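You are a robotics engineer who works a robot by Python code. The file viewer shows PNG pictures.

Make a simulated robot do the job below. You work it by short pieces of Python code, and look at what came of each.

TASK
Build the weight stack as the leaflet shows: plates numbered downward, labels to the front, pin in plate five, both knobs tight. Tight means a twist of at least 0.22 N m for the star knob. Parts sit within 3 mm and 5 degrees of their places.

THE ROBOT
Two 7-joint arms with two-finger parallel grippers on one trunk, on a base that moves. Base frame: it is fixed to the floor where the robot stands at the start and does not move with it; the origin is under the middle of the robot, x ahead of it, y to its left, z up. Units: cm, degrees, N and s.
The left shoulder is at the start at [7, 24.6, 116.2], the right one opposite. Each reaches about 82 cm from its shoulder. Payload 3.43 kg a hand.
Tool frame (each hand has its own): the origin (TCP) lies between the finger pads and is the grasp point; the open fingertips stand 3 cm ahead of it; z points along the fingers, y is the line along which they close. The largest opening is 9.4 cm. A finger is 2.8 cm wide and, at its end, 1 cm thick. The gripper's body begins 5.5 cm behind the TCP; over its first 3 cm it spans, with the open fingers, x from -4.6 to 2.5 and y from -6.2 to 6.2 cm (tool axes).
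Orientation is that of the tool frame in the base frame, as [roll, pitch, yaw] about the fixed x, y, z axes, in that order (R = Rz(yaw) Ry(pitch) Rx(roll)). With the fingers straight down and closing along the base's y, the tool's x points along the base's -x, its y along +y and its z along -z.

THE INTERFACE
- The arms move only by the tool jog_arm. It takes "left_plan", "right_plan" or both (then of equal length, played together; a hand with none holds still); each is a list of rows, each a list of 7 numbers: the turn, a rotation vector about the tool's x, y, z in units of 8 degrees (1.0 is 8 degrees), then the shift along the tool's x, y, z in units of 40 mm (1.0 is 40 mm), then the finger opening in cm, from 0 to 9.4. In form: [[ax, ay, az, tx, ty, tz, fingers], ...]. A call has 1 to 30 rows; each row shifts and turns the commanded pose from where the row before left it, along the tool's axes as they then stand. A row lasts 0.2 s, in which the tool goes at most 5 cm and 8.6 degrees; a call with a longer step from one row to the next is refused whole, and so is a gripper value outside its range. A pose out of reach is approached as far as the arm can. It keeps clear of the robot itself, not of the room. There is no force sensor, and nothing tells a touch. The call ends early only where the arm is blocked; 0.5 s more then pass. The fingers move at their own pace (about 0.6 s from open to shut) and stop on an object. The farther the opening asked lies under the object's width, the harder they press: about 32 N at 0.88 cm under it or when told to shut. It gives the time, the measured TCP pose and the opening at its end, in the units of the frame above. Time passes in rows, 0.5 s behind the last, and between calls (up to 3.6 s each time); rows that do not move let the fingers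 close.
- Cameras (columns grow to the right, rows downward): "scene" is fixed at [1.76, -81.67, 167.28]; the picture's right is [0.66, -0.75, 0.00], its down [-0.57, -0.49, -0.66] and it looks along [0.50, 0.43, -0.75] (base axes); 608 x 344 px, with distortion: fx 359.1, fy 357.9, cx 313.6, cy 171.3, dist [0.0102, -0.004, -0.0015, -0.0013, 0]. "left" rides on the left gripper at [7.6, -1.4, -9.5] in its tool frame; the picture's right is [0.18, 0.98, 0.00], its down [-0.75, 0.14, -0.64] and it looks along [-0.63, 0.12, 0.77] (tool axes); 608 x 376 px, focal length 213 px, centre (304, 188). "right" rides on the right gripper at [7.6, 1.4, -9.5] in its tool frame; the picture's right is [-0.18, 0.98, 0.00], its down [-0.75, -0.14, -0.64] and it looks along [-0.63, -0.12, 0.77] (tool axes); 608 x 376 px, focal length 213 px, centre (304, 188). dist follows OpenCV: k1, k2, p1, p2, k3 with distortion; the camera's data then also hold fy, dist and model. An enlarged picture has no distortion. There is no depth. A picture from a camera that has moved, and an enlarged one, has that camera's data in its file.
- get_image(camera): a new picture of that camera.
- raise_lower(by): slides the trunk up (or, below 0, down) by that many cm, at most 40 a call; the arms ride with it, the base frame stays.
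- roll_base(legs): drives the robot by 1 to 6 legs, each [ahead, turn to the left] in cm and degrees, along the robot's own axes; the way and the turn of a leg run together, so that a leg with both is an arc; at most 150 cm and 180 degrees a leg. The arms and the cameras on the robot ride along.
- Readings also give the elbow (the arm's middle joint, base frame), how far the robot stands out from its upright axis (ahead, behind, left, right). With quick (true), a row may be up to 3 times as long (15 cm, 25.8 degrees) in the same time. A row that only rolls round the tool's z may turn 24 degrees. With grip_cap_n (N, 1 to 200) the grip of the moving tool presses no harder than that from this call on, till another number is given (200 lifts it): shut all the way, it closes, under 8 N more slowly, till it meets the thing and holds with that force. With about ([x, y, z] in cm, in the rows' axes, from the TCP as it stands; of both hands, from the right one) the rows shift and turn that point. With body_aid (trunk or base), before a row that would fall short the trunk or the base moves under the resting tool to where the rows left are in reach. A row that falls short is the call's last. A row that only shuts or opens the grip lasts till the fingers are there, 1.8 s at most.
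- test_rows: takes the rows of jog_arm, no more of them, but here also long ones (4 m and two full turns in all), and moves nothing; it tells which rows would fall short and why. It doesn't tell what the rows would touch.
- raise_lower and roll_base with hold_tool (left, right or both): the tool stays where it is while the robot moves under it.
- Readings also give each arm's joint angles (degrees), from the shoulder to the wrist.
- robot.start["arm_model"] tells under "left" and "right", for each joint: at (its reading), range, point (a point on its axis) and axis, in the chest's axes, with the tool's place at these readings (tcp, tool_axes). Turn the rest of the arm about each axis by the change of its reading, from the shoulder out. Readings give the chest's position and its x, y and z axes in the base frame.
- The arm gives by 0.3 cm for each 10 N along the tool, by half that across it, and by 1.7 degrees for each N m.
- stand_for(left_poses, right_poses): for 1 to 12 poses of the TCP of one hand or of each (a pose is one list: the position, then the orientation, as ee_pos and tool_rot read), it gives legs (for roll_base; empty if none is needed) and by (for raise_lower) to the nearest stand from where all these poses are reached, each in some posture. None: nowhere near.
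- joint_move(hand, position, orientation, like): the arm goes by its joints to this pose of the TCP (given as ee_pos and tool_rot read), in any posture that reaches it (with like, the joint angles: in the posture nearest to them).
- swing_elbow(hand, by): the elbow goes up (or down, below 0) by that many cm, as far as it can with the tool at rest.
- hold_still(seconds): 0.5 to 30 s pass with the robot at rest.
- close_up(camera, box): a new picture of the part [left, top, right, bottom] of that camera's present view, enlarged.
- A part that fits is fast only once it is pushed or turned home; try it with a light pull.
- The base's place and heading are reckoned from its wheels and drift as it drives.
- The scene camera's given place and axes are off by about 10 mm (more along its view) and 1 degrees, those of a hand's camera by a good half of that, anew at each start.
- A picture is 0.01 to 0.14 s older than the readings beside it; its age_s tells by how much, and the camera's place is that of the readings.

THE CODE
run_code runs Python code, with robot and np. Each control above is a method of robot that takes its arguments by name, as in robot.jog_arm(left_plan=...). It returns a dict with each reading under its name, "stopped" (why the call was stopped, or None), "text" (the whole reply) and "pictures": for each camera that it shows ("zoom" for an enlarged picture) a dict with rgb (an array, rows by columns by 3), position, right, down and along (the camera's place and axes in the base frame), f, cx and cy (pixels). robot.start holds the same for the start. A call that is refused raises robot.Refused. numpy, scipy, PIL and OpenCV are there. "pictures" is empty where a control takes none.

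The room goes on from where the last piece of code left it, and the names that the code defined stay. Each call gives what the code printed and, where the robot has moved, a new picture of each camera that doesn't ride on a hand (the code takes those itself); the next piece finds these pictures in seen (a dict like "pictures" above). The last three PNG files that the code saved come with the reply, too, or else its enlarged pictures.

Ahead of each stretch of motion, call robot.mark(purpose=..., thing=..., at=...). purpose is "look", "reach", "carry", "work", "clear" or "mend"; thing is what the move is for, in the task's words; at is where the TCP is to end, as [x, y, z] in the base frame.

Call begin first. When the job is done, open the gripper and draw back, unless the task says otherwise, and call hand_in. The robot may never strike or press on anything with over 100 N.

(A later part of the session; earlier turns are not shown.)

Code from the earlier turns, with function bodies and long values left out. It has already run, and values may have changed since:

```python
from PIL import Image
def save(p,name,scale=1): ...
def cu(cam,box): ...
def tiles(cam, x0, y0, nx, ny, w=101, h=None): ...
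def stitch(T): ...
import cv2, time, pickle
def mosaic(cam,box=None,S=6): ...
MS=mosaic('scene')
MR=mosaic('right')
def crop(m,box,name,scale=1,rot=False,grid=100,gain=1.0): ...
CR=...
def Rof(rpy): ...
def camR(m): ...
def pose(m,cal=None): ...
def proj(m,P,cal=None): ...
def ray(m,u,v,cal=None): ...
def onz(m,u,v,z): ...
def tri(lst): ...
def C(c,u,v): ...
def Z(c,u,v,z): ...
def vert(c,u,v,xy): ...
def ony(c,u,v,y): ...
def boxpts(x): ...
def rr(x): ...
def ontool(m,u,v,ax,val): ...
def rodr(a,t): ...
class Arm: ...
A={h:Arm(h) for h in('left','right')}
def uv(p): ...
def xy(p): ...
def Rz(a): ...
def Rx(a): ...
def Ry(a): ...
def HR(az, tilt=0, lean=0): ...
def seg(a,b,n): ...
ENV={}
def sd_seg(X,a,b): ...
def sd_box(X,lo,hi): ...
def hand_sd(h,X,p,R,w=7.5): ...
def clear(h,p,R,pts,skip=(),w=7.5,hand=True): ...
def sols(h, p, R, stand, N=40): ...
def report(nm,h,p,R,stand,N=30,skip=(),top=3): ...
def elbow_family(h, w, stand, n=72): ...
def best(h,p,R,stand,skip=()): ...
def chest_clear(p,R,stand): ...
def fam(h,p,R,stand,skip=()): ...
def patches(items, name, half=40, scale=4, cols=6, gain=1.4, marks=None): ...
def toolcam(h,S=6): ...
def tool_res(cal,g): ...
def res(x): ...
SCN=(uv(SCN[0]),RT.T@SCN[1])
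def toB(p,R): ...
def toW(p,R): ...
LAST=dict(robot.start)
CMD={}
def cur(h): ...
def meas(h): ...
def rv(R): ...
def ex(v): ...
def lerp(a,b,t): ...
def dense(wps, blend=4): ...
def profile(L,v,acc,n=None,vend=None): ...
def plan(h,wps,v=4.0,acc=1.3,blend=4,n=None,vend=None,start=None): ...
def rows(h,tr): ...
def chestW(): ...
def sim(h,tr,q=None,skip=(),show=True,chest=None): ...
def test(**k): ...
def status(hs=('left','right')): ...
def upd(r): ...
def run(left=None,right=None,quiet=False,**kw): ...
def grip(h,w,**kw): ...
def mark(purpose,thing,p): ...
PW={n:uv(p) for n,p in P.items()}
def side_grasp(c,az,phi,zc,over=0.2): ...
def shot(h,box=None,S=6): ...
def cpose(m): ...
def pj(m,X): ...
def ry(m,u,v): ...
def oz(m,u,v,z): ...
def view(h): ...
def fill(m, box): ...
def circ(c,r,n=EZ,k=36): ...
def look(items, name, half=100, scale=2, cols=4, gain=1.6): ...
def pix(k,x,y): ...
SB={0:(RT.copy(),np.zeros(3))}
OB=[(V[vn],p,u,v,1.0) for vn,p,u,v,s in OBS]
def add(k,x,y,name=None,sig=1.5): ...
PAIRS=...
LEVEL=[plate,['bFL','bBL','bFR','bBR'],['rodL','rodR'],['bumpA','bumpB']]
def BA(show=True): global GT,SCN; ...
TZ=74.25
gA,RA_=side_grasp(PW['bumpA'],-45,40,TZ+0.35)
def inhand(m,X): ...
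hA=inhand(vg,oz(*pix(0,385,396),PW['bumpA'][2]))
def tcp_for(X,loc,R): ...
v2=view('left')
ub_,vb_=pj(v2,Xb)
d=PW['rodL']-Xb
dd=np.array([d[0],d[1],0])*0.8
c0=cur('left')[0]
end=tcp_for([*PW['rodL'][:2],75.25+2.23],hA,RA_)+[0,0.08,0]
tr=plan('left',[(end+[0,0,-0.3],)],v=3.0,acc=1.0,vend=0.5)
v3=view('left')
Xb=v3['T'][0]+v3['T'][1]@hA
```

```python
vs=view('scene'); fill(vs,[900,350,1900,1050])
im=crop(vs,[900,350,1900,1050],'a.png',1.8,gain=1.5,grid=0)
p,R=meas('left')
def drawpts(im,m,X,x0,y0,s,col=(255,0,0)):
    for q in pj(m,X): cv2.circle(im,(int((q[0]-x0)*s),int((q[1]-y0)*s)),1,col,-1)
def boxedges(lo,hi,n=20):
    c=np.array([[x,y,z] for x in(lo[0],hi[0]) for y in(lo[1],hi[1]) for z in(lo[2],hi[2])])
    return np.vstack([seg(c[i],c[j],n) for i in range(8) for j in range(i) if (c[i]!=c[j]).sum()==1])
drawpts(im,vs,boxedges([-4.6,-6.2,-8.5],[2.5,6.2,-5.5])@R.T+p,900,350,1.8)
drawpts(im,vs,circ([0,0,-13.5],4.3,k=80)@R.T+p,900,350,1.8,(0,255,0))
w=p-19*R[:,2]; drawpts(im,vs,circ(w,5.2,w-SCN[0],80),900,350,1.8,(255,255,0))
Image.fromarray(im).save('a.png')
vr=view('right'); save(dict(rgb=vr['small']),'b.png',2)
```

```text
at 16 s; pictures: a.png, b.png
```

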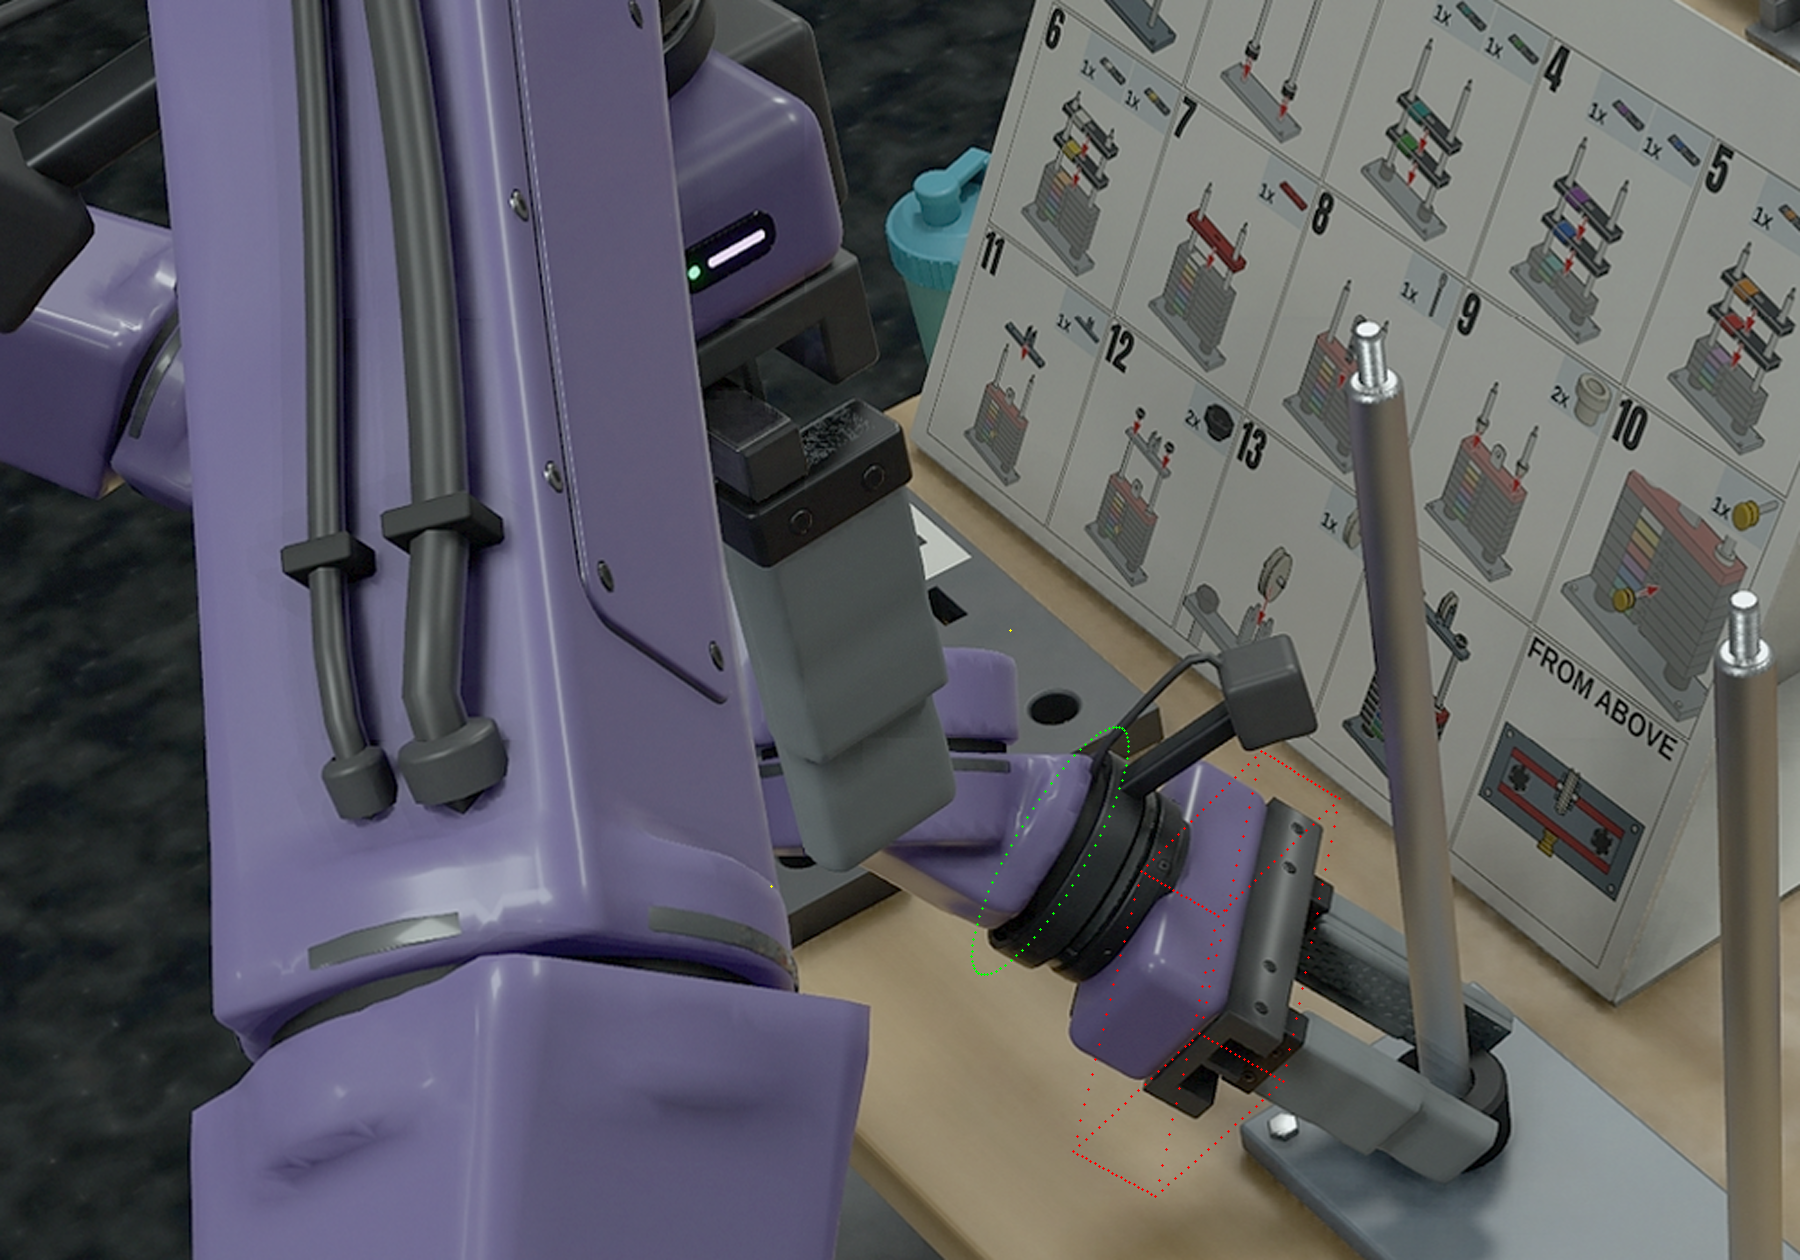

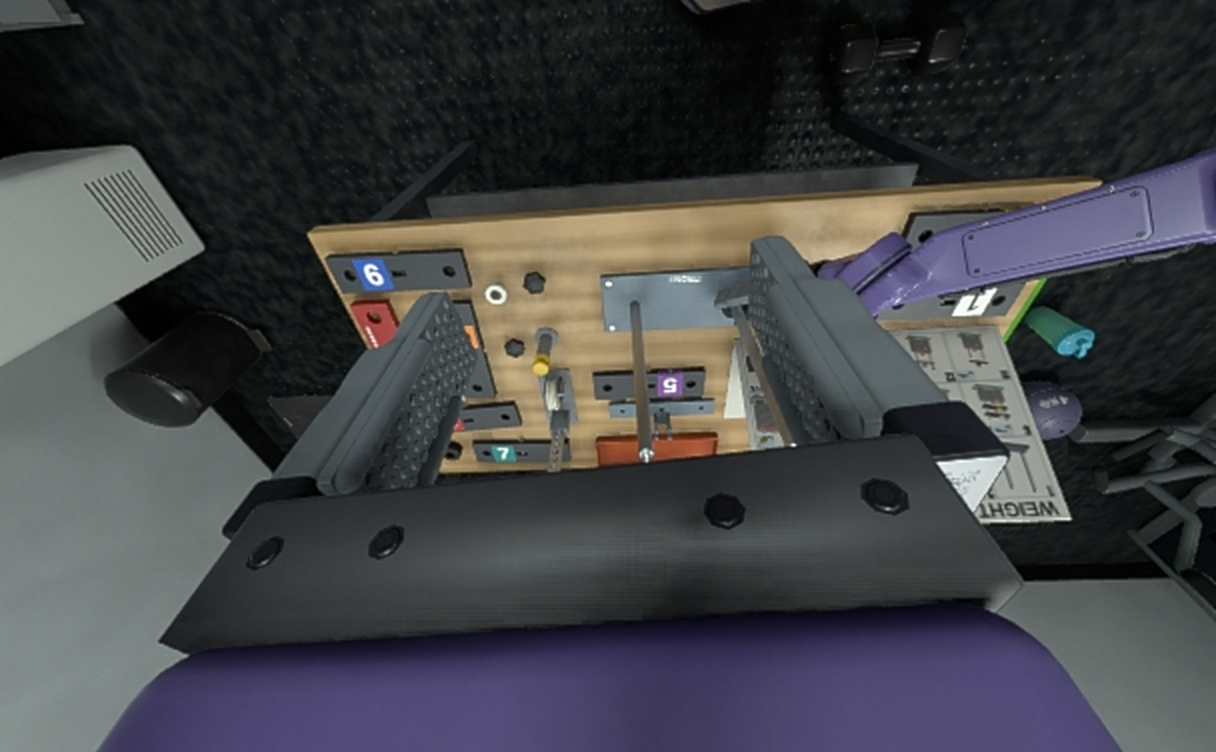

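```python
print('cooler',oz(MR,203*3,248*3,0),oz(MR,135*3,148*3,0),'cab',oz(v2,968*3,272*3,0),oz(MR,82*3,22*3,0),'bin',oz(MR,262*3,330*3,0))
ENV['rodR']=(seg([60.15,-24.65,75],[60.15,-24.65,106],64),0.8); ENV['rodL']=(seg([60.07,-9.65,75],[60.07,-9.65,106],64),0.8)
ENV['pin']=(seg([66.1,-39.55,75],[66.1,-39.55,81.6],8),1.3)
def hand_sd(h,X,p,R,w=7.5):
    Y=(X-p)@R; s=1 if h=='right' else -1
    d={'body':sd_box(Y,[-4.6,-max(5.1,w/2+1.5),-8.5],[2.5,max(5.1,w/2+1.5),-5.5]),'body2':sd_box(Y,[-4.6,-5.1,-11],[2.6,5.1,-8.5]),'flange':sd_seg(Y,np.array([0,0,-13]),np.array([0,0,-19.]))-3.9}
    al=np.array([-0.63,-0.12*s,0.77]); ri=np.array([-0.18*s,0.98,0]); dn=np.cross(al,ri)
    c=np.array([7.6,1.4*s,-9.5])-2.2*al
    d['cam']=sd_box((Y-c)@np.array([ri,dn,al]).T,[-1.2,-1.2,-1.1],[1.2,1.2,1.1])
    d['strut']=sd_seg(Y,c,np.array([3,0.5*s,-12.5]))-0.65
    Ya=Y.copy(); Ya[:,1]=abs(Ya[:,1]); d['fing']=sd_box(Ya,[-1.4,w/2,-5.5],[1.4,w/2+1.3,3])
    return d
def clear(h,p,R,pts,skip=(),w=7.5,hand=True):
    out=[]; mid=pts[5]+(pts[3]-pts[5])*0.6
    for n,(X,r) in ENV.items():
        if n in skip: continue
        d={'up':sd_seg(X,pts[1],pts[3])-6,'fore':np.minimum(sd_seg(X,mid,pts[5])-3.7,sd_seg(X,mid,pts[3])-5.5),'wrist':np.linalg.norm(X-pts[5],axis=1)-5.3}
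        if hand: d.update(hand_sd(h,X,p,R,w))
        for k,v in d.items(): out.append((round(float(v.min()-r),2),n,k))
    out.append((round(float(pts[3][2]-7-76),1),'table','elbow'))
    return sorted(out)
def chain(h,q,start,wps,chest,skip=(),**k):
    tr=plan(h,wps,start=start,**k); return sim(h,tr,q,skip,chest=chest),tr[-1]
S8=(np.array([33,-14,116.2]),Rz(-28)); S0=chestW()
def move(pose,a,b): return (b[0]+b[1]@a[1].T@(pose[0]-a[0]),b[1]@a[1].T@pose[1],pose[2])
p,R=cur('left')
trav=move((np.array([82,5,111.]),HR(-90,0,-3),7.5),S8,S0); print(trav[0])
q,e=chain('left',None,(p,R,6.5),[(p-6*R[:,2]+[0,0,1],R,6.5),([46,10,100],HR(-50,35),7.5),trav],S0,blend=8)
e=move(e,S0,S8); qL0=q
q,e=chain('left',q,e,[([92.5,8.7,108],HR(-90,0,-4)),([93,8.7,77.5],)],S8)
q,e=chain('left',q,e,[([93,8.7,113],),([78,-5,114],HR(0,0,0)),([60,-17.1,112],HR(90))],S8)
q,e=chain('left',q,e,[([60,-17.1,102],)],S8)
print('right')
e=move((*cur('right'),9.4),S0,S8)
gB,RB_=side_grasp(PW['bumpB'],-20,40,TZ+0.35)
for mid in (HR(70,20),HR(-110,20)):
    q,e2=chain('right',None,e,[([65,-60,104],mid),(gB-5*RB_[:,2]+[0,0,2],RB_),(gB,)],S8)
    q,e2=chain('right',q,e2,[(gB+[-3,0,20],),([62,-42,113],HR(20,50)),([59.3,-25.5,111],HR(45,50))],S8)
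    q,e2=chain('right',q,e2,[([59.3,-25.5,78.5],)],S8,skip=('rodR',))
    q,e2=chain('right',q,e2,[([60.1,-25.5,101],HR(90,68))],S8,skip=('rodR',))
    q,e2=chain('right',q,e2,[([60.1,-24.5,80.2],HR(90,68))],S8,skip=('rodR',))
```

```text
cooler [  75.259 -163.87     0.   ] [  45.596 -163.162    0.   ] cab [  18.064 -156.94     0.   ] [  18.549 -154.54     0.   ] bin [ 107.676 -163.411    0.   ]
[ 29.465  43.66  110.98 ]
left rows 21 err 0.01 lim 9 q [136.  95.  70. 123.  39. 155. -95.] el [  2.  54. 116.] [(2.37, 'rodL', 'cam', 0), (2.4, 'rodL', 'fing', 0), (3.5, 'rodL', 'strut', 0), (32.7, 'table', 'elbow', 20)]
left rows 13 err 0.00 lim 10 q [101.  76.  44.  91.  77.  68. -69.] el [ 72.  25. 116.] [(0.22, 'leaf', 'fore', 12), (3.9, 'leaf', 'fing', 4), (4.54, 'leaf', 'body', 6), (4.78, 'leaf', 'body2', 7)]
left rows 36 err 0.00 lim 0 q [ 96.  40. 118. 139.  67. 136. 172.] el [ 79.   8. 120.] [(0.62, 'leaf', 'fore', 0), (3.04, 'rodL', 'fing', 30), (4.33, 'leaf', 'fing', 7), (4.82, 'leaf', 'body', 4)]
left rows 6 err 0.98 lim 0 q [ 79.  40. 110. 144.  48. 133. 172.] el [ 79.   8. 112.] [(2.51, 'rodR', 'body', 5), (4.37, 'rodL', 'body', 5), (4.58, 'rodR', 'body2', 5), (6.28, 'rodL', 'fing', 2)]
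right
right rows 29 err 0.01 lim 0 q [ 87.  -6.   3.  43.   1.   7. 172.] el [ 54. -50. 112.] [(11.57, 'stem', 'body', 25), (11.92, 'stem', 'wrist', 27), (12.27, 'stem', 'body2', 26), (12.93, 'stem', 'fing', 24)]
right rows 22 err 2.21 lim 0 q [170.  29.  48. 144. 164.  12. -26.] el [ 28. -53. 142.] [(2.62, 'rodR', 'fing', 19), (8.83, 'rodR', 'body', 21), (9.79, 'rodL', 'fing', 21), (9.94, 'stem', 'fing', 9)]
right rows 11 err 2.85 lim 0 q [107. -11.  20. 127. 163. -61. -15.] el [ 55. -46. 122.] [(7.24, 'pin', 'body', 9), (7.45, 'pin', 'fing', 9), (8.68, 'pin', 'body2', 10), (8.94, 'rodL', 'fing', 2)]
right rows 10 err 0.01 lim 3 q [142.   3.  23. 126.  83. -69.  45.] el [ 45. -49. 138.] [(6.12, 'pin', 'body', 2), (7.1, 'pin', 'fing', 1), (7.8, 'pin', 'body2', 2), (10.69, 'rodL', 'fing', 4)]
right rows 8 err 0.00 lim 17 q [103.  -6.  16. 103.  86. -64.  23.] el [ 55. -49. 120.] [(1.93, 'pin', 'body2', 6), (2.08, 'pin', 'wrist', 7), (2.2, 'pin', 'flange', 7), (4.03, 'pin', 'body', 5)]
right rows 31 err 0.01 lim 0 q [  55.   15.  114.   43. -144.  -33. -134.] el [ 47. -55. 101.] [(9.8, 'stem', 'body', 23), (10.54, 'stem', 'body2', 23), (11.87, 'stem', 'wrist', 26), (12.11, 'stem', 'fing', 24)]
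right rows 22 err 2.22 lim 0 q [  78.   41.  119.  144.  -77.  -79. -129.] el [ 40. -65. 113.] [(2.62, 'rodR', 'fing', 19), (8.83, 'rodR', 'body', 21), (9.79, 'rodL', 'fing', 21), (9.94, 'stem', 'fing', 9)]
right rows 11 err 2.85 lim 0 q [  54.   45.   70.  127. -164.  -34. -127.] el [ 34. -64. 102.] [(7.24, 'pin', 'body', 9), (7.45, 'pin', 'fing', 9), (8.68, 'pin', 'body2', 10), (8.94, 'rodL', 'fing', 2)]
right rows 10 err 0.01 lim 2 q [ 129.   27.   36.  126. -157.   47. -146.] el [ 42. -60. 131.] [(6.12, 'pin', 'body', 2), (7.1, 'pin', 'fing', 1), (7.8, 'pin', 'body2', 2), (10.69, 'rodL', 'fing', 4)]
right rows 8 err 0.00 lim 4 q [  91.   18.   36.  103. -160.   42. -164.] el [ 49. -59. 114.] [(1.93, 'pin', 'body2', 6), (2.07, 'pin', 'wrist', 7), (2.2, 'pin', 'flange', 7), (4.03, 'pin', 'body', 5)]
at 16 s; pictures: none, as the robot has not moved
```

```python
def qsim(h,tr,q,chest,skip=None):
    o,Rb=chest; mm=999; cl=99; a=A[h]; jm=None
    for p,R,w in tr:
        q,e,pts=a.ik((p-o)@Rb,Rb.T@R,q,12)
        if e>0.05: return q,-9,cl,-1
        mg=np.minimum(q-a.rng[:,0],a.rng[:,1]-q)*[1,1,1,2,1,1.0,1]
        if mg.min()<mm: mm=mg.min(); jm=int(mg.argmin())+1
        X=seg(pts[3],pts[5],6); cl=min(cl,(sd_box(X,[-18,-14,-18],[13.5,14,6])-5).min(),sd_seg(X,np.array([3,0,0.]),np.array([3,0,45.])).min()-14)
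        if skip is not None: cl=min(cl,clear(h,p,R,pts@Rb.T+o,skip,hand=False)[0][0])
    return q,mm,cl,jm
def uniq(S,tol=14):
    out=[]
    for q,pts in S:
        if all(np.abs(q-o[0]).max()>tol for o in out): out.append((q,pts))
    return out
def CH(stn): return (np.array([stn[0],stn[1],stn[3]],float),Rz(stn[2]))
p8=np.array([93.2,8.8,77.5])
for stn in ((36,-12,-20,122),(36,-9,-22,124),(34,-9,-28,124)):
    ch=CH(stn); out=[]
    for az in (-90,90):
        ln=-4 if az==-90 else 4
        R0=HR(az,0,ln); S=uniq(sols('left',p8,R0,stn,70))
        for q,pts in S:
            c=clear('left',p8,R0,pts,hand=False)[0][0]
            if c<1.2: continue
            for sg in (1,-1):
                tr=plan('left',[([93.2,8.8,111],),([78,-5,114],HR(az+90*sg)),([60.1,-17.1,112],HR(az+180*sg)),([60.1,-17.1,101],)],start=(p8,R0,5.7),v=6,acc=6)
                q2,mm,cl,jm=qsim('left',tr,q,ch)
                out.append((round(mm),jm,c,round(cl,1),az,sg,np.round(q),np.round(q2)))
    out.sort(key=lambda t:-t[0]); print(stn)
    for o in out[:7]: print('  ',*o)
```

```text
(36, -12, -20, 122)
   9 4 1.51 5.9 90 -1 [ 81.  59.  59.  84. -71. -63. -29.] [  88.   28.   87.  139.  -60. -108. -104.]
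   9 4 3.37 5.9 90 -1 [100.  47.  27.  84. -54. -45. -39.] [ 121.   21.   67.  139.  -58.  -72. -120.]
   7 7 1.74 5.9 -90 1 [ 83.  59.  55.  84.  78.  61. -62.] [ 63.  26. 103. 140.  21. 139. 165.]
   6 1 3.64 5.9 -90 -1 [102.  44.  22.  84. -49. -42. 138.] [125.  19.  64. 139. -57. -68.  57.]
   2 7 2.39 5.9 -90 -1 [ 90.  55.  44.  84. -65. -55. 148.] [104.  26.  77. 139. -60. -90.  68.]
   2 1 3.58 5.9 90 -1 [101.  44.  22.  84. 108.  43. 116.] [140.  11.  57. 139. 103.  51.  18.]
   0 7 3.11 3.8 -90 1 [ 98.  50.  31.  84.  97.  48. -62.] [163.  -6.  50. 139. 150.  31. 172.]
(36, -9, -22, 124)
   16 4 2.02 6.9 90 -1 [ 75.  58.  62.  82. -73. -61. -26.] [  82.   24.   87.  135.  -64. -111. -102.]
   10 7 3.66 6.9 -90 -1 [ 94.  47.  32.  82. -58. -46. 146.] [112.  18.  68. 135. -62. -77.  65.]
   10 1 4.05 6.9 90 -1 [ 98.  42.  24.  82. -51. -40. -39.] [ 119.   15.   64.  135.  -61.  -69. -119.]
   5 1 4.16 6.9 90 -1 [ 99.  40.  21.  82. 113.  38. 119.] [136.   6.  56. 135. 102.  49.  23.]
   4 7 2.26 6.9 -90 -1 [ 79.  57.  58.  82.  77.  59. -58.] [ 111.   19.   69.  135.   73.   79. -159.]
   3 7 3.18 6.9 -90 -1 [ 89.  52.  41.  82.  89.  51. -57.] [ 123.   13.   62.  135.   86.   64. -156.]
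   3 1 4.54 6.9 -90 -1 [102.  31.   9.  82. -28. -31. 125.] [131.   9.  58. 135. -56. -55.  53.]
(34, -9, -28, 124)
   10 4 1.39 8.3 90 -1 [ 64.  67.  77.  83.  69.  65. 118.] [ 93.  33.  80. 138.  54.  99.  13.]
   10 4 1.73 8.3 90 -1 [ 69.  66.  70.  83. -74. -62. -28.] [  74.   34.   94.  138.  -63. -119.  -98.]
   4 7 2.77 8.3 -90 -1 [ 85.  62.  47.  83.  84.  54. -59.] [ 116.   26.   63.  138.   75.   74. -157.]
   2 7 2.77 8.3 -90 1 [ 85.  62.  47.  83.  84.  54. -59.] [ 53.  30. 109. 138.   8. 146. 157.]
   1 7 1.59 8.3 -90 -1 [ 67.  66.  73.  83.  71.  63. -62.] [  96.   32.   77.  138.   57.   96. -165.]
   0 1 3.76 5.2 -90 1 [ 97.  53.  26.  83. 103.  43. -60.] [160.  -9.  43. 138. 155.  26. 172.]
   0 1 3.76 8.3 -90 -1 [ 97.  53.  26.  83. 103.  43. -60.] [ 132.   17.   54.  138.   92.   56. -155.]
at 16 s; pictures: none, as the robot has not moved
```

```python
stn=(36,-10,-21,124)
ST=(PW['rodL']+PW['rodR'])/2; print(ST)
def b_pose(side,zb,phi=20,s=4.5):
    # side=+1: left hand on the +v end; zb: plate underside
    return side_grasp([ST[0],ST[1]+side*s],-90*side,phi,zb+0.1,over=0)
print(b_pose(-1,77.6),b_pose(1,97))
for z in (116.2,124):
  stn=(36,-10,-21,z); ch=CH(stn); out=[]
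  gB,RB_=side_grasp(PW['bumpB'],-20,40,TZ+0.35)
  hi,Rh=side_grasp(PW['rodR'],95,40,108.2); lo,_=side_grasp(PW['rodR'],95,40,75.6)
  for q,pts in uniq(sols('right',gB,RB_,stn,80),10):
    if clear('right',gB,RB_,pts,hand=False)[0][0]<3: continue
    tr=plan('right',[(gB+[-3,0,22],HR(-10,50)),([66,-42,113],HR(55,50)),(hi,Rh),(lo,)],start=(gB,RB_,4),v=6,acc=6)
    q2,mm,cl,jm=qsim('right',tr,q,ch,skip=())
    if mm<0: continue
    tr=plan('right',[b_pose(-1,97),b_pose(-1,77.6)],start=(lo,Rh,4),v=6,acc=6,blend=0.1)
    q3,mm2,cl2,jm2=qsim('right',tr,q2,CH((36,-10,-21,124)),skip=())
    out.append((round(mm),jm,round(mm2),jm2,round(cl,1),round(cl2,1),np.round(q),np.round(q2),np.round(q3)))
  out.sort(key=lambda t:-min(t[0],t[2])); print(stn)
  for o in out[:8]: print('  ',*o)
```

```text
[ 60.113 -17.148 106.645]
(array([ 60.113, -23.988,  80.042]), array([[ 0.   ,  1.   ,  0.   ],
       [ 0.342, -0.   ,  0.94 ],
       [ 0.94 ,  0.   , -0.342]])) (array([ 60.113, -10.307,  99.442]), array([[ 0.   , -1.   ,  0.   ],
       [-0.342, -0.   , -0.94 ],
       [ 0.94 ,  0.   , -0.342]]))
(36, -10, -21, 116.2)
   13 4 32 4 3.7 1.5 [ 50.  37. 112.  62.  19.  34.  38.] [ 44.  56.  93. 117.  88.  56. -92.] [  28.   47.  100.   96.  115.   57. -127.]
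   13 4 27 5 3.7 1.5 [66. 39. 82. 62. 22. 28. 62.] [ 72.  52.  63. 117. 110.  39. -96.] [  46.   47.   77.   96.  137.   48. -136.]
   13 4 12 5 3.7 1.5 [76. 36. 63. 62. 20. 24. 80.] [  88.   44.   44.  117.  135.   29. -108.] [  56.   45.   64.   96.  152.   45. -145.]
   7 5 9 5 3.7 1.5 [ 95.   1.  -8.  62. 162. -22.  32.] [  91.   43.   41.  117.  141.   28. -112.] [  58.   44.   61.   96.  155.   45. -147.]
   0 3 24 3 3.7 1.5 [ 38.  30. 137.  62.  14.  40.  19.] [ 29.  54. 110. 117.  78.  65. -94.] [  16.   45.  115.   96.  101.   64. -124.]
   0 1 32 4 3.7 1.5 [ 95.  12.   8.  62. -16.  18. 172.] [ 91.  42.  41. 117. -24. -27.  81.] [ 58.  44.  62.  96.  -2. -45.  56.]
   0 1 32 4 3.7 1.5 [ 94.  18.  19.  62.  -6.  18. 150.] [ 91.  42.  41. 117. -24. -27.  81.] [ 58.  44.  62.  96.  -2. -45.  56.]
   0 1 32 4 3.7 1.5 [ 95.  15.  13.  62. -11.  18. 161.] [ 91.  42.  41. 117. -24. -27.  81.] [ 58.  44.  62.  96.  -2. -45.  56.]
(36, -10, -21, 124)
   12 4 28 5 3.7 1.5 [56. 27. 90. 41. 19. 16. 63.] [  60.   46.   65.  103.  113.   38. -106.] [  45.   47.   78.   96.  136.   48. -136.]
   12 4 32 4 3.7 1.5 [ 49.  26. 108.  41.  20.  19.  44.] [  44.   49.   85.  103.   95.   48. -102.] [  32.   48.   95.   96.  120.   54. -129.]
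   2 1 8 2 3.7 1.5 [ 76.  -2. -19.  41. 160. -20.  47.] [ 97. -17.  -3. 103. 103. -63.   8.] [ 88.  -6.   1.  96. 101. -79.  14.]
   1 5 12 5 3.7 1.5 [ 77.  10.  11.  41. 164. -15.   8.] [  73.   40.   49.  103.  137.   29. -118.] [  56.   44.   64.   96.  152.   45. -145.]
   0 1 32 4 3.7 1.5 [ 76.  13.  19.  41. -19.  14. 169.] [ 75.  39.  47. 103. -24. -28.  73.] [ 57.  44.  62.  96.  -3. -45.  57.]
   0 2 3 2 3.7 1.5 [ 73.  -8. -37.  41. 162. -23.  65.] [ 96. -22.  -6. 103. 109. -68.   9.] [ 88. -10.  -2.  96. 106. -84.  16.]
   0 1 32 4 3.7 1.5 [65. 25. 63. 41. 10. 13. 98.] [ 94.   8.  14. 103.  67. -38.  11.] [ 84.  16.  19.  96.  68. -58.  17.]
   0 1 32 4 3.7 1.5 [ 77.   4.  -4.  41. 160. -17.  28.] [ 94.   8.  14. 103.  67. -38.  11.] [ 84.  16.  19.  96.  68. -58.  17.]
at 16 s; pictures: none, as the robot has not moved
```

```python
S8=CH((36,-12,-18.4,122)); S0=chestW(); S0r=(S0[0]+[0,0,5.8],S0[1])
p,R=cur('left')
trav=move((np.array([87,10,112.]),HR(10,8),7.5),S8,S0); print(trav[0])
tr0=[(p+[0,0,0.15],R,5.0),(p+[0,0,0.35],R,6.5)]
tr=tr0+plan('left',[(p-5*R[:,2]+[0,0,1.5],R,6.5),([47,10,97],HR(-25,35),7.5),trav],blend=[3,10],start=tr0[-1])
q=sim('left',tr); test(left=tr)
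e=move(tr[-1],S0,S8); p8=np.array([93.2,8.8,77.5])
q,e=chain('left',q,e,[([93.2,8.8,98],HR(80)),([93.2,8.8,85],HR(88)),(p8,)],S8)
q,e=chain('left',q,e,[([93.2,8.8,111],),([78,-5,114],HR(0)),([60.1,-17.1,112],HR(-90)),([60.1,-17.1,101],)],S8)
```

```text
[ 36.847  41.688 106.184]
left rows 21 err 0.01 lim 12 q [117.  86.  78. 123.  50. 122.  23.] el [  5.  55. 118.] [(1.65, 'rodL', 'fing', 0), (1.78, 'rodL', 'cam', 0), (2.93, 'rodL', 'strut', 1), (17.46, 'rodL', 'body', 8)]
every row is in reach
left rows 18 err 0.00 lim 21 q [ 73.  61.  70.  86.  65.  64. 118.] el [ 73.  27. 116.] [(0.08, 'leaf', 'fore', 17), (2.49, 'leaf', 'fing', 6), (3.82, 'leaf', 'body', 11), (4.17, 'leaf', 'body2', 12)]
left rows 38 err 0.01 lim 6 q [104.  24.  77. 138.  67.  90.  14.] el [ 79.  10. 128.] [(0.56, 'leaf', 'fore', 0), (2.09, 'rodL', 'body', 37), (3.71, 'rodL', 'body2', 37), (4.19, 'rodR', 'cam', 37)]
at 16 s; pictures: scene
```

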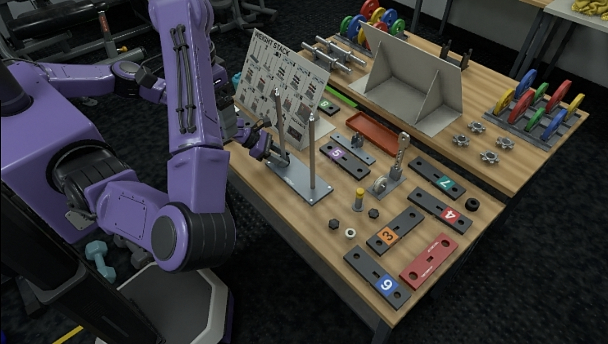

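```python
mark('clear','bumper',trav[0]); run(left=tr)
def ride(r):
    # commanded hand poses ride with the chest
    c0=(np.array(LAST['chest position']),np.array(LAST['chest axes']).T); upd(r)
    for h in A: CMD[h][0]=np.array(LAST[h+'_ee_pos']); CMD[h][1]=Rof(LAST[h+'_tool_rot'])
    print('base',LAST['robot x, y, heading'],'W',np.round(chestW()[0],2),round(float(rv(chestW()[1])[2]),2))
mark('reach','plate 8',[87,10,112])
ride(robot.raise_lower(by=5.8)); status()
```

```text
left at [ 36.87  41.72 106.3 ] dp [0.02 0.04 0.12] dr [-0.14 -0.09 -0.14] w 7.46 q [119.  87.  76. 123.  50. 122.  22.] el [  5.  54. 117.]
chest [ -0.1  -0.1 116. ] t 21.2
base [0.16, -0.12, 0.1] W [  0.03  -0.05 121.99] 6.6
left at [ 36.77  41.73 112.06] dp [0. 0. 0.] dr [0. 0. 0.] w 7.46 q [116.  87.  79. 123.  50. 122.  22.] el [  5.  54. 124.]
right at [ 32.69 -27.11 129.81] dp [0. 0. 0.] dr [0. 0. 0.] w 9.37 q [ 170.   76.   58.  123.   27. -164.  127.] el [ 16. -50. 131.]
chest [  0.  -0. 122.] t 22.5
at 22 s; pictures: scene
```

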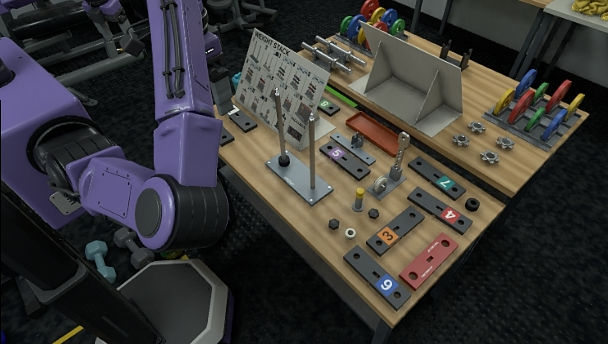

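```python
r=robot.roll_base(legs=[[0,-25.0],[38,0]]); print(r['text']); ride(r); status()
STAND=1; SB[1]=(SB[0][0].copy(),SB[0][1].copy())
vl=view('left'); vr=view('right'); vl['st']=vr['st']=1
save(dict(rgb=vl['small']),'a.png',2.5); save(dict(rgb=vr['small']),'b.png',2.5)
```

```text
clock: 26.3
left_ee_pos: [87.2, 1.37, 112.2]
left_tool_rot: [179.7, -8.1, 3.7]
left_width: 7.46
left_joint angles: [116.6, 86.8, 78.7, 123.1, 50.4, 121.9, 22.1]
left_elbow: [66.66, 28.47, 123.28]
right_ee_pos: [48.06, -55.33, 129.79]
right_tool_rot: [-179.9, 0.3, 155.4]
right_width: 9.37
right_joint angles: [169.8, 75.4, 58.4, 122.5, 26.6, -164.0, 126.9]
right_elbow: [21.7, -67.0, 131.27]
trunk travel left (down, up): [-80.0, 4.0]
robot x, y, heading: [34.62, -15.31, -24.7]
stands out: [48.4, 27.2, 60.1, 59.2]
chest position: [34.07, -15.38, 121.98]
chest axes: [[0.9093, -0.4162, 0.0018], [0.4162, 0.9093, -0.0001], [-0.0017, 0.0008, 1.0]]
base [34.62, -15.31, -24.7] W [ 35.61 -11.36 121.98] -17.99
left at [ 86.46  11.38 112.2 ] dp [0. 0. 0.] dr [0. 0. 0.] w 7.46 q [117.  87.  79. 123.  50. 122.  22.] el [ 63.  36. 123.]
right at [ 54.1  -49.44 129.79] dp [0. 0. 0.] dr [0. 0. 0.] w 9.37 q [ 170.   75.   58.  122.   27. -164.  127.] el [ 29. -64. 131.]
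chest [ 35.6 -11.4 122. ] t 26.3
at 26 s; pictures: scene, a.png, b.png
```

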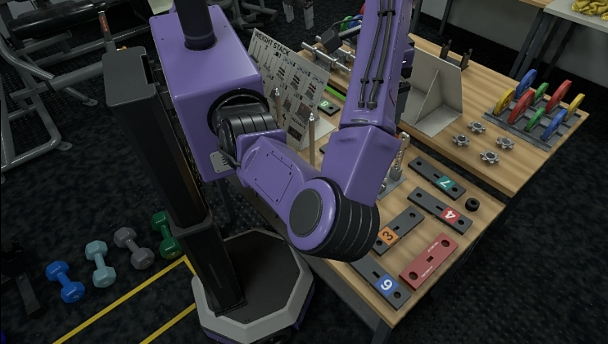

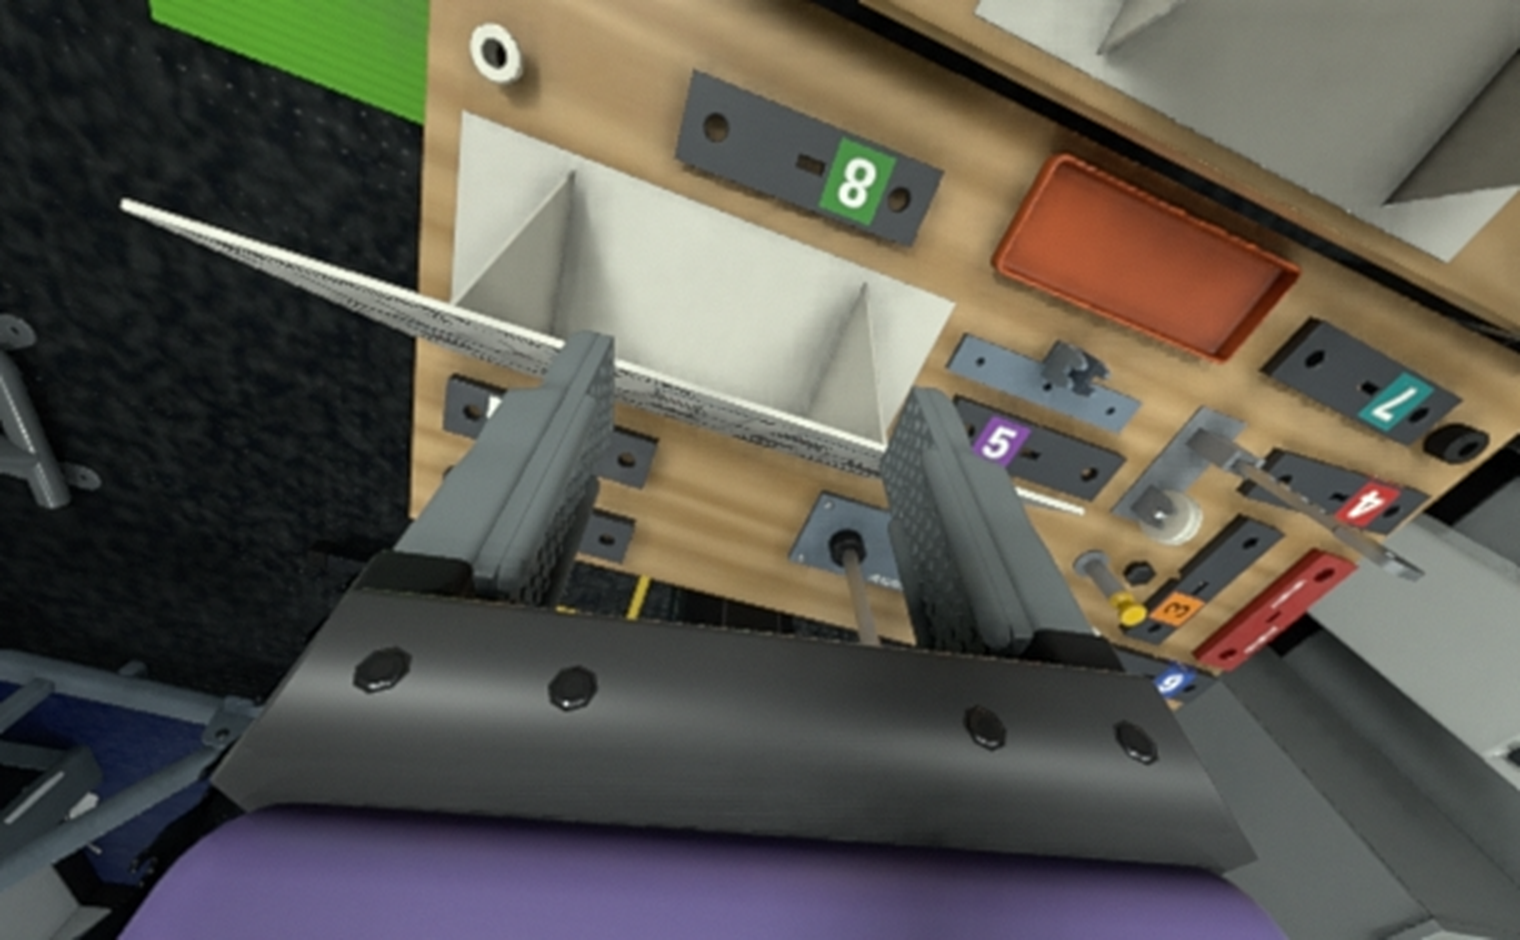

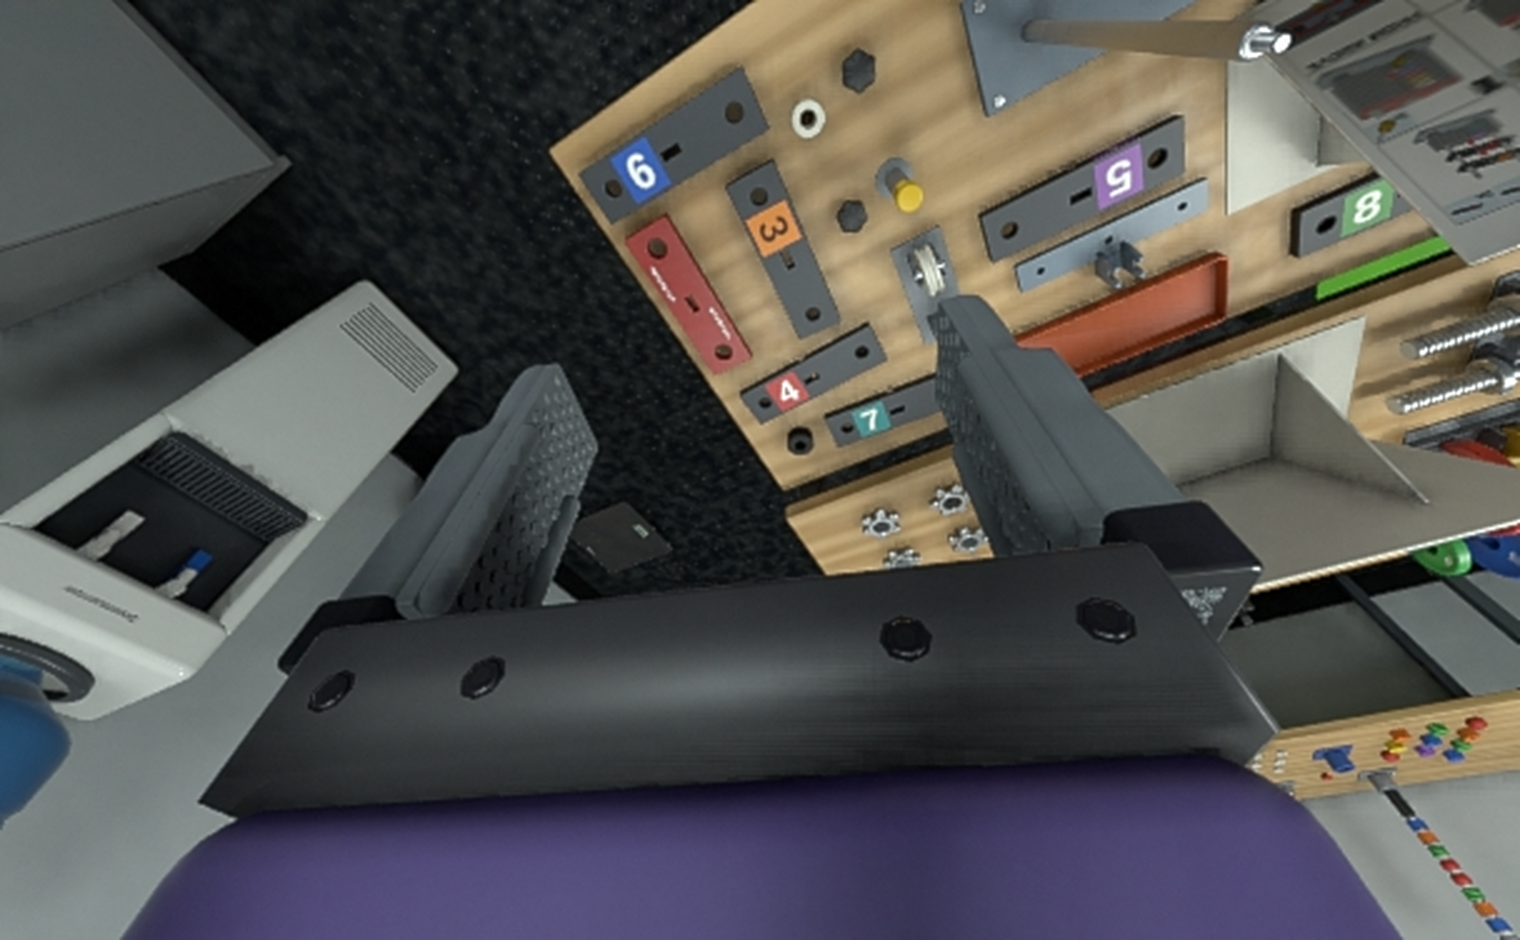

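```python
CR['SD']=('S',1200,50,1.6)
def seed(n,m,u,v,z): PW[n]=oz(m,u,v,z)
seed('p8R',*C('SA',1234,354),75.62); OB.append((MS,'p8R',*C('SA',1234,354)[1:],1.0))
seed('p8L',vl,716*2.4,127*2.4,75.62); seed('bush2',vl,494*2.4,52*2.4,76.45)
seed('leafTR',*C('SD',1255,628),100.5); seed('leafTL',*C('SD',526,190),100.5)
OB.append((MS,'leafTR',*C('SD',1255,628)[1:],2.0)); OB.append((MS,'leafTL',*C('SD',526,190)[1:],2.0))
seed('tpF',*C('SB',1158,1138),75.65); OB.append((MS,'tpF',*C('SB',1158,1138)[1:],1.0))
PAIRS+=[('p8L','p8R'),('tpN','tpF')]; LEVEL[0]=LEVEL[0]+['p8L','p8R']; LEVEL+=[['bush','bush2'],['tpN','tpF'],['leafTR','leafTL']]
RAD=lambda n:0 if n[:4] in('leaf','stan') or (len(n)==4 and n[2]=='c') else 0.88 if n[:4]=='bush' else 0.85 if n[:4]=='bump' else {'r':.3,'b':.45,'c':.5,'t':1.3}.get(n[0],1.0)
LL=['p8R','p8L','bush2','leafTR','leafTL','cbL','cbR','p5R','p7L','p3F','bBL','p1R','p1L','p2R','standC']
LR=['rodR','bBR','p6L','p6R','p3N','p3F','tpN','tpF','p4L','p4R','p7R','bumpB','p5R','p5L','p8R']
look([(vl,n,PW[n],RAD(n)) for n in LL]+[(vr,n,PW[n],RAD(n)) for n in LR],'a.png',half=60,scale=2.5,cols=6)
```

```text
at 26 s; pictures: a.png
```

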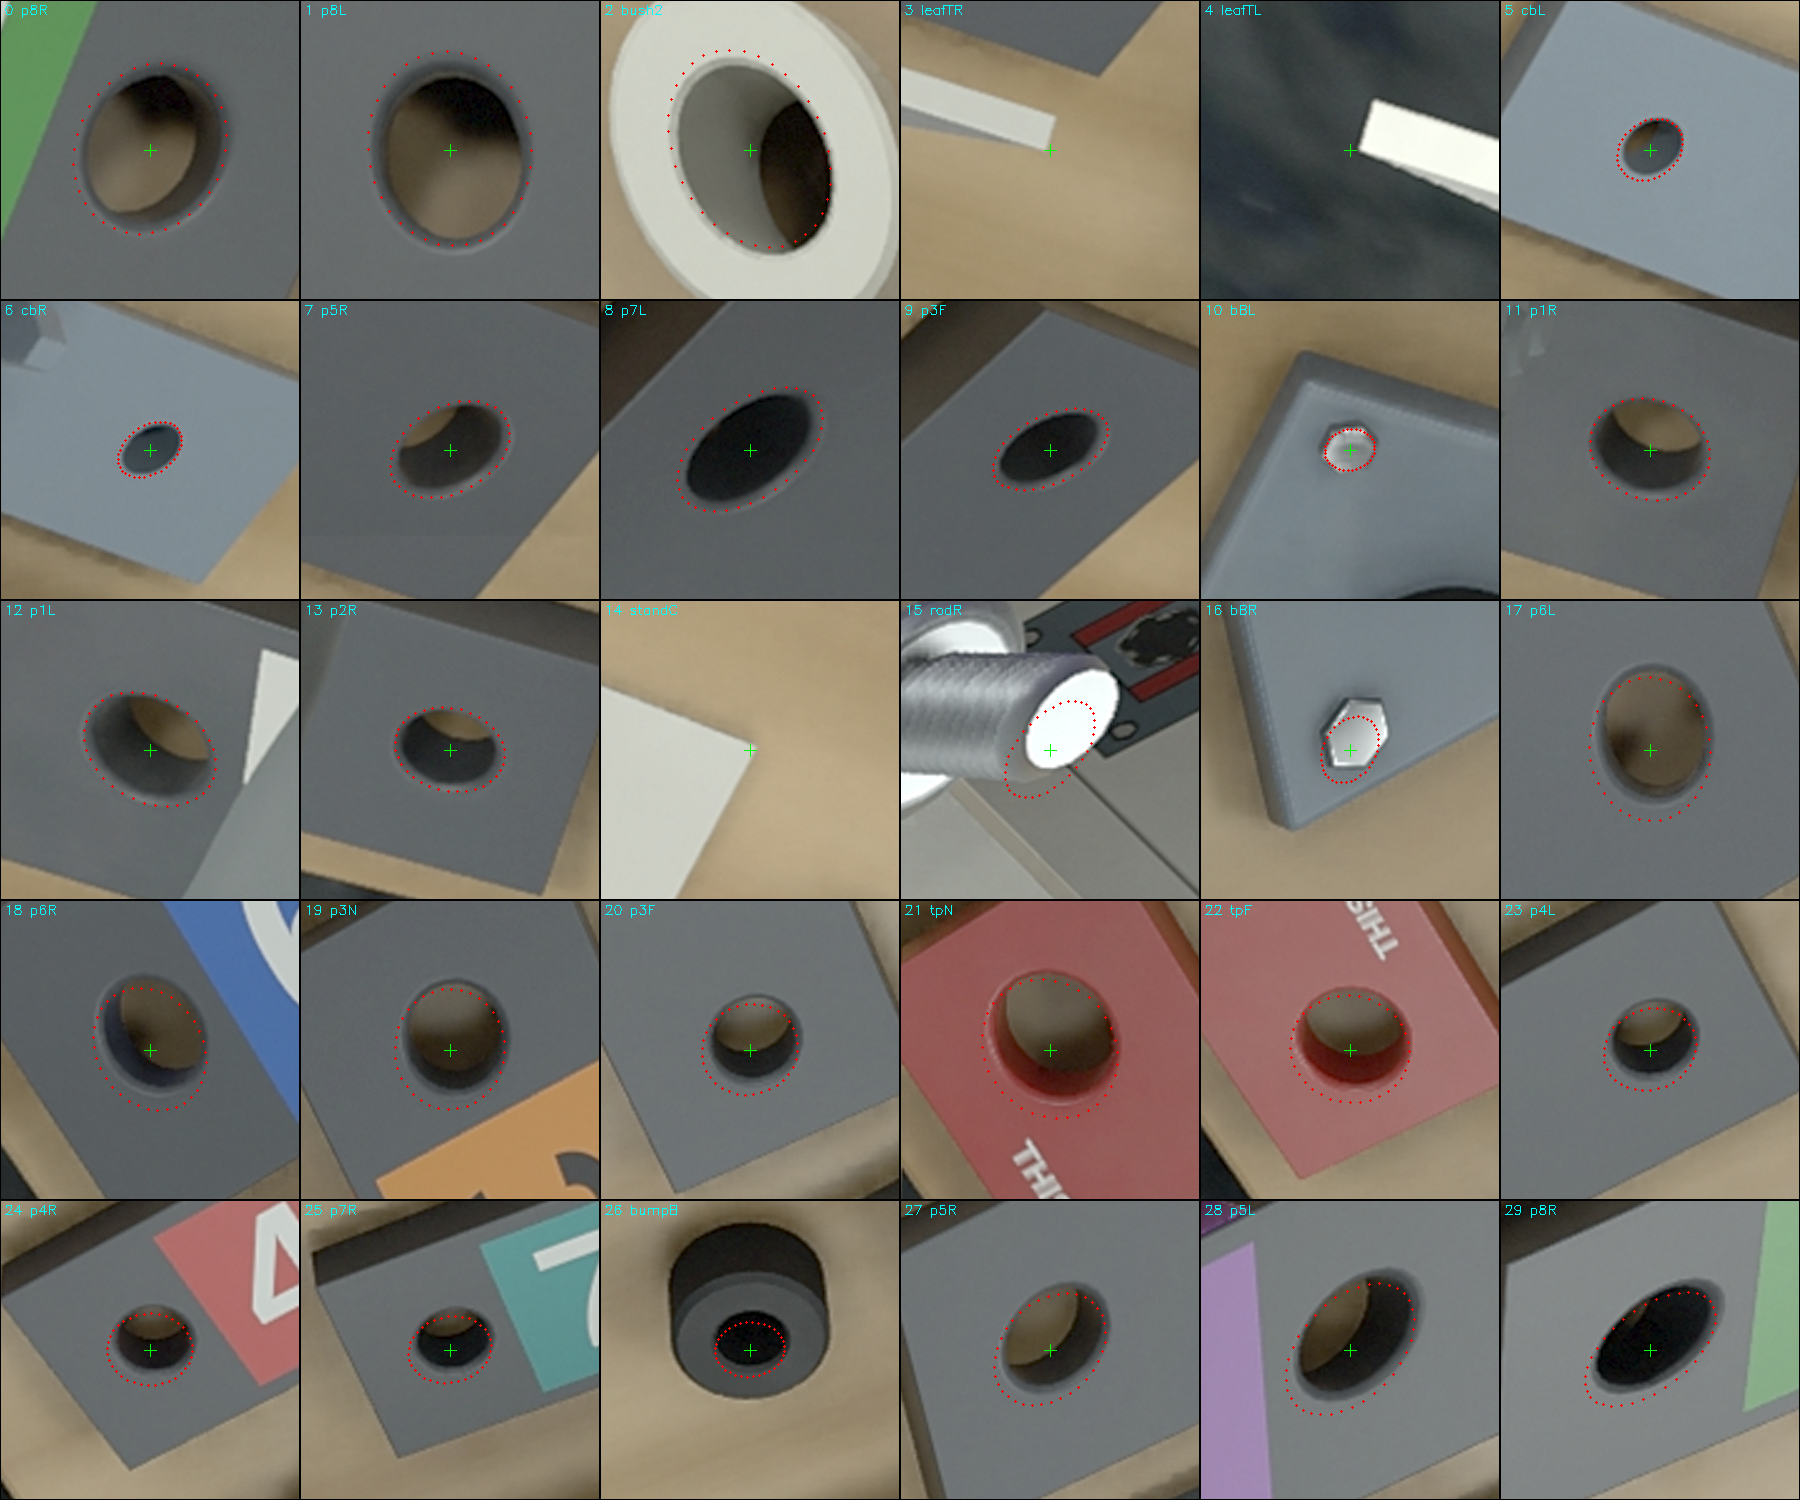

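```python
pk=[(155,147),(452,157),(753,154),(1046,150),(1358,150),(1652,147),(151,450),(452,449),(751,449),(1050,449),(1350,451),(1650,448),(150,749),(449,748),(756,745),(1072,719),(1357,735),(1654,734),(152,1036),(455,1037),(755,1039),(1053,1038),(1353,1038),(1655,1038),(154,1339),(454,1339),(752,1338),(1055,1338),(1358,1335),(1658,1335)]
for k,(a,b) in enumerate(pk): add(k,a,b,sig=1.2)
BA()
for n in ('p8R','p8L','bush2','leafTR','leafTL','bumpB','rodR','rodL','bFL','p5R'): print(n,PW[n])
status()
def jsim(h,q0,q1,n=30,skip=(),w=7.5):
    o,Rb=chestW(); worst=[]; Ps=[]
    for t in np.linspace(0,1,n):
        q=np.array(q0)+(np.array(q1)-q0)*t; p,R,pts,_=A[h].fk(q); p=Rb@p+o; R=Rb@R; pts=pts@Rb.T+o; Ps.append(p)
        worst.append((*clear(h,p,R,pts,skip,w)[0],round(t,2)))
    Ps=np.array(Ps); print('joint path',min(worst),'len %.0f dev %.1f minz %.1f'%(np.linalg.norm(np.diff(Ps,axis=0),axis=1).sum(),sd_seg(Ps,Ps[0],Ps[-1]).max(),Ps[:,2].min())); return Ps
def ikW(h,p,R,q):
    o,Rb=chestW(); q,e,pts=A[h].ik((np.array(p)-o)@Rb,Rb.T@R,np.array(q,float),200); return q,e,pts@Rb.T+o
gB,RB_=side_grasp(PW['bumpB'],-20,40,TZ+0.35); preB=gB-5*RB_[:,2]+[0,0,2]
qB,e,pts=ikW('right',preB,RB_,[50,37,112,62,19,34,38]); print(qB,e,pts[3])
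print(np.round(jsim('right',LAST['right_joint angles'],qB)[::3]))
```

```text
cal [[ 0.383 -0.82  -0.5   -0.024 -0.842 -0.191]
 [ 0.109  0.21   0.372  0.32  -0.719 -0.065]
 [-0.527  0.231  0.212 -0.035 -0.073 -0.613]] [ 2.456 -6.471  2.157  3.932  1.386  2.926  4.774]
rms 0.575929920681701 [('knob1', 0, np.float64(2.5)), ('knob2', 1, np.float64(2.5)), ('knob1', 1, np.float64(2.1)), ('knob1', -1, np.float64(1.8))]
view corr [[ 0.012 -0.008 -0.009  0.018 -0.004 -0.043]
 [-0.014  0.018 -0.021 -0.003 -0.066 -0.045]
 [-0.007  0.029 -0.013 -0.004 -0.006 -0.015]
 [ 0.007 -0.029  0.025 -0.04  -0.053 -0.053]]
stand corr [[-0.025  0.052 -0.008 -0.054]]
p8R [92.948  1.251 75.568]
p8L [92.415 16.227 75.565]
bush2 [91.261 31.558 76.347]
leafTR [ 83.128  -7.924 100.462]
leafTL [ 82.624  34.239 100.466]
bumpB [ 93.054 -63.639  76.433]
rodR [ 60.153 -24.642 106.621]
rodL [ 60.079  -9.644 106.62 ]
bFL [56.077 -5.905 75.459]
p5R [ 76.974 -29.957  75.568]
left at [ 86.46  11.36 112.21] dp [0. 0. 0.] dr [0. 0. 0.] w 7.46 q [117.  87.  79. 123.  50. 122.  22.] el [ 63.  36. 123.]
right at [ 54.16 -49.5  129.8 ] dp [0. 0. 0.] dr [0. 0. 0.] w 9.37 q [ 170.   75.   58.  122.   27. -164.  127.] el [ 29. -64. 131.]
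chest [ 35.6 -11.4 122. ] t 26.3
[ 41.96   47.261 114.7    78.458   7.369  39.883  49.307] 0.0002951151234769086 [ 43.381 -60.248 106.797]
joint path (10.2, 'stem', 'body', np.float64(0.9)) len 96 dev 29.1 minz 82.8
[[ 54. -50. 130.]
 [ 56. -45. 130.]
 [ 59. -40. 131.]
 [ 65. -37. 132.]
 [ 72. -36. 133.]
 [ 81. -37. 131.]
 [ 89. -41. 126.]
 [ 95. -47. 118.]
 [ 97. -53. 106.]
 [ 94. -59.  92.]]
at 26 s; pictures: none, as the robot has not moved
```

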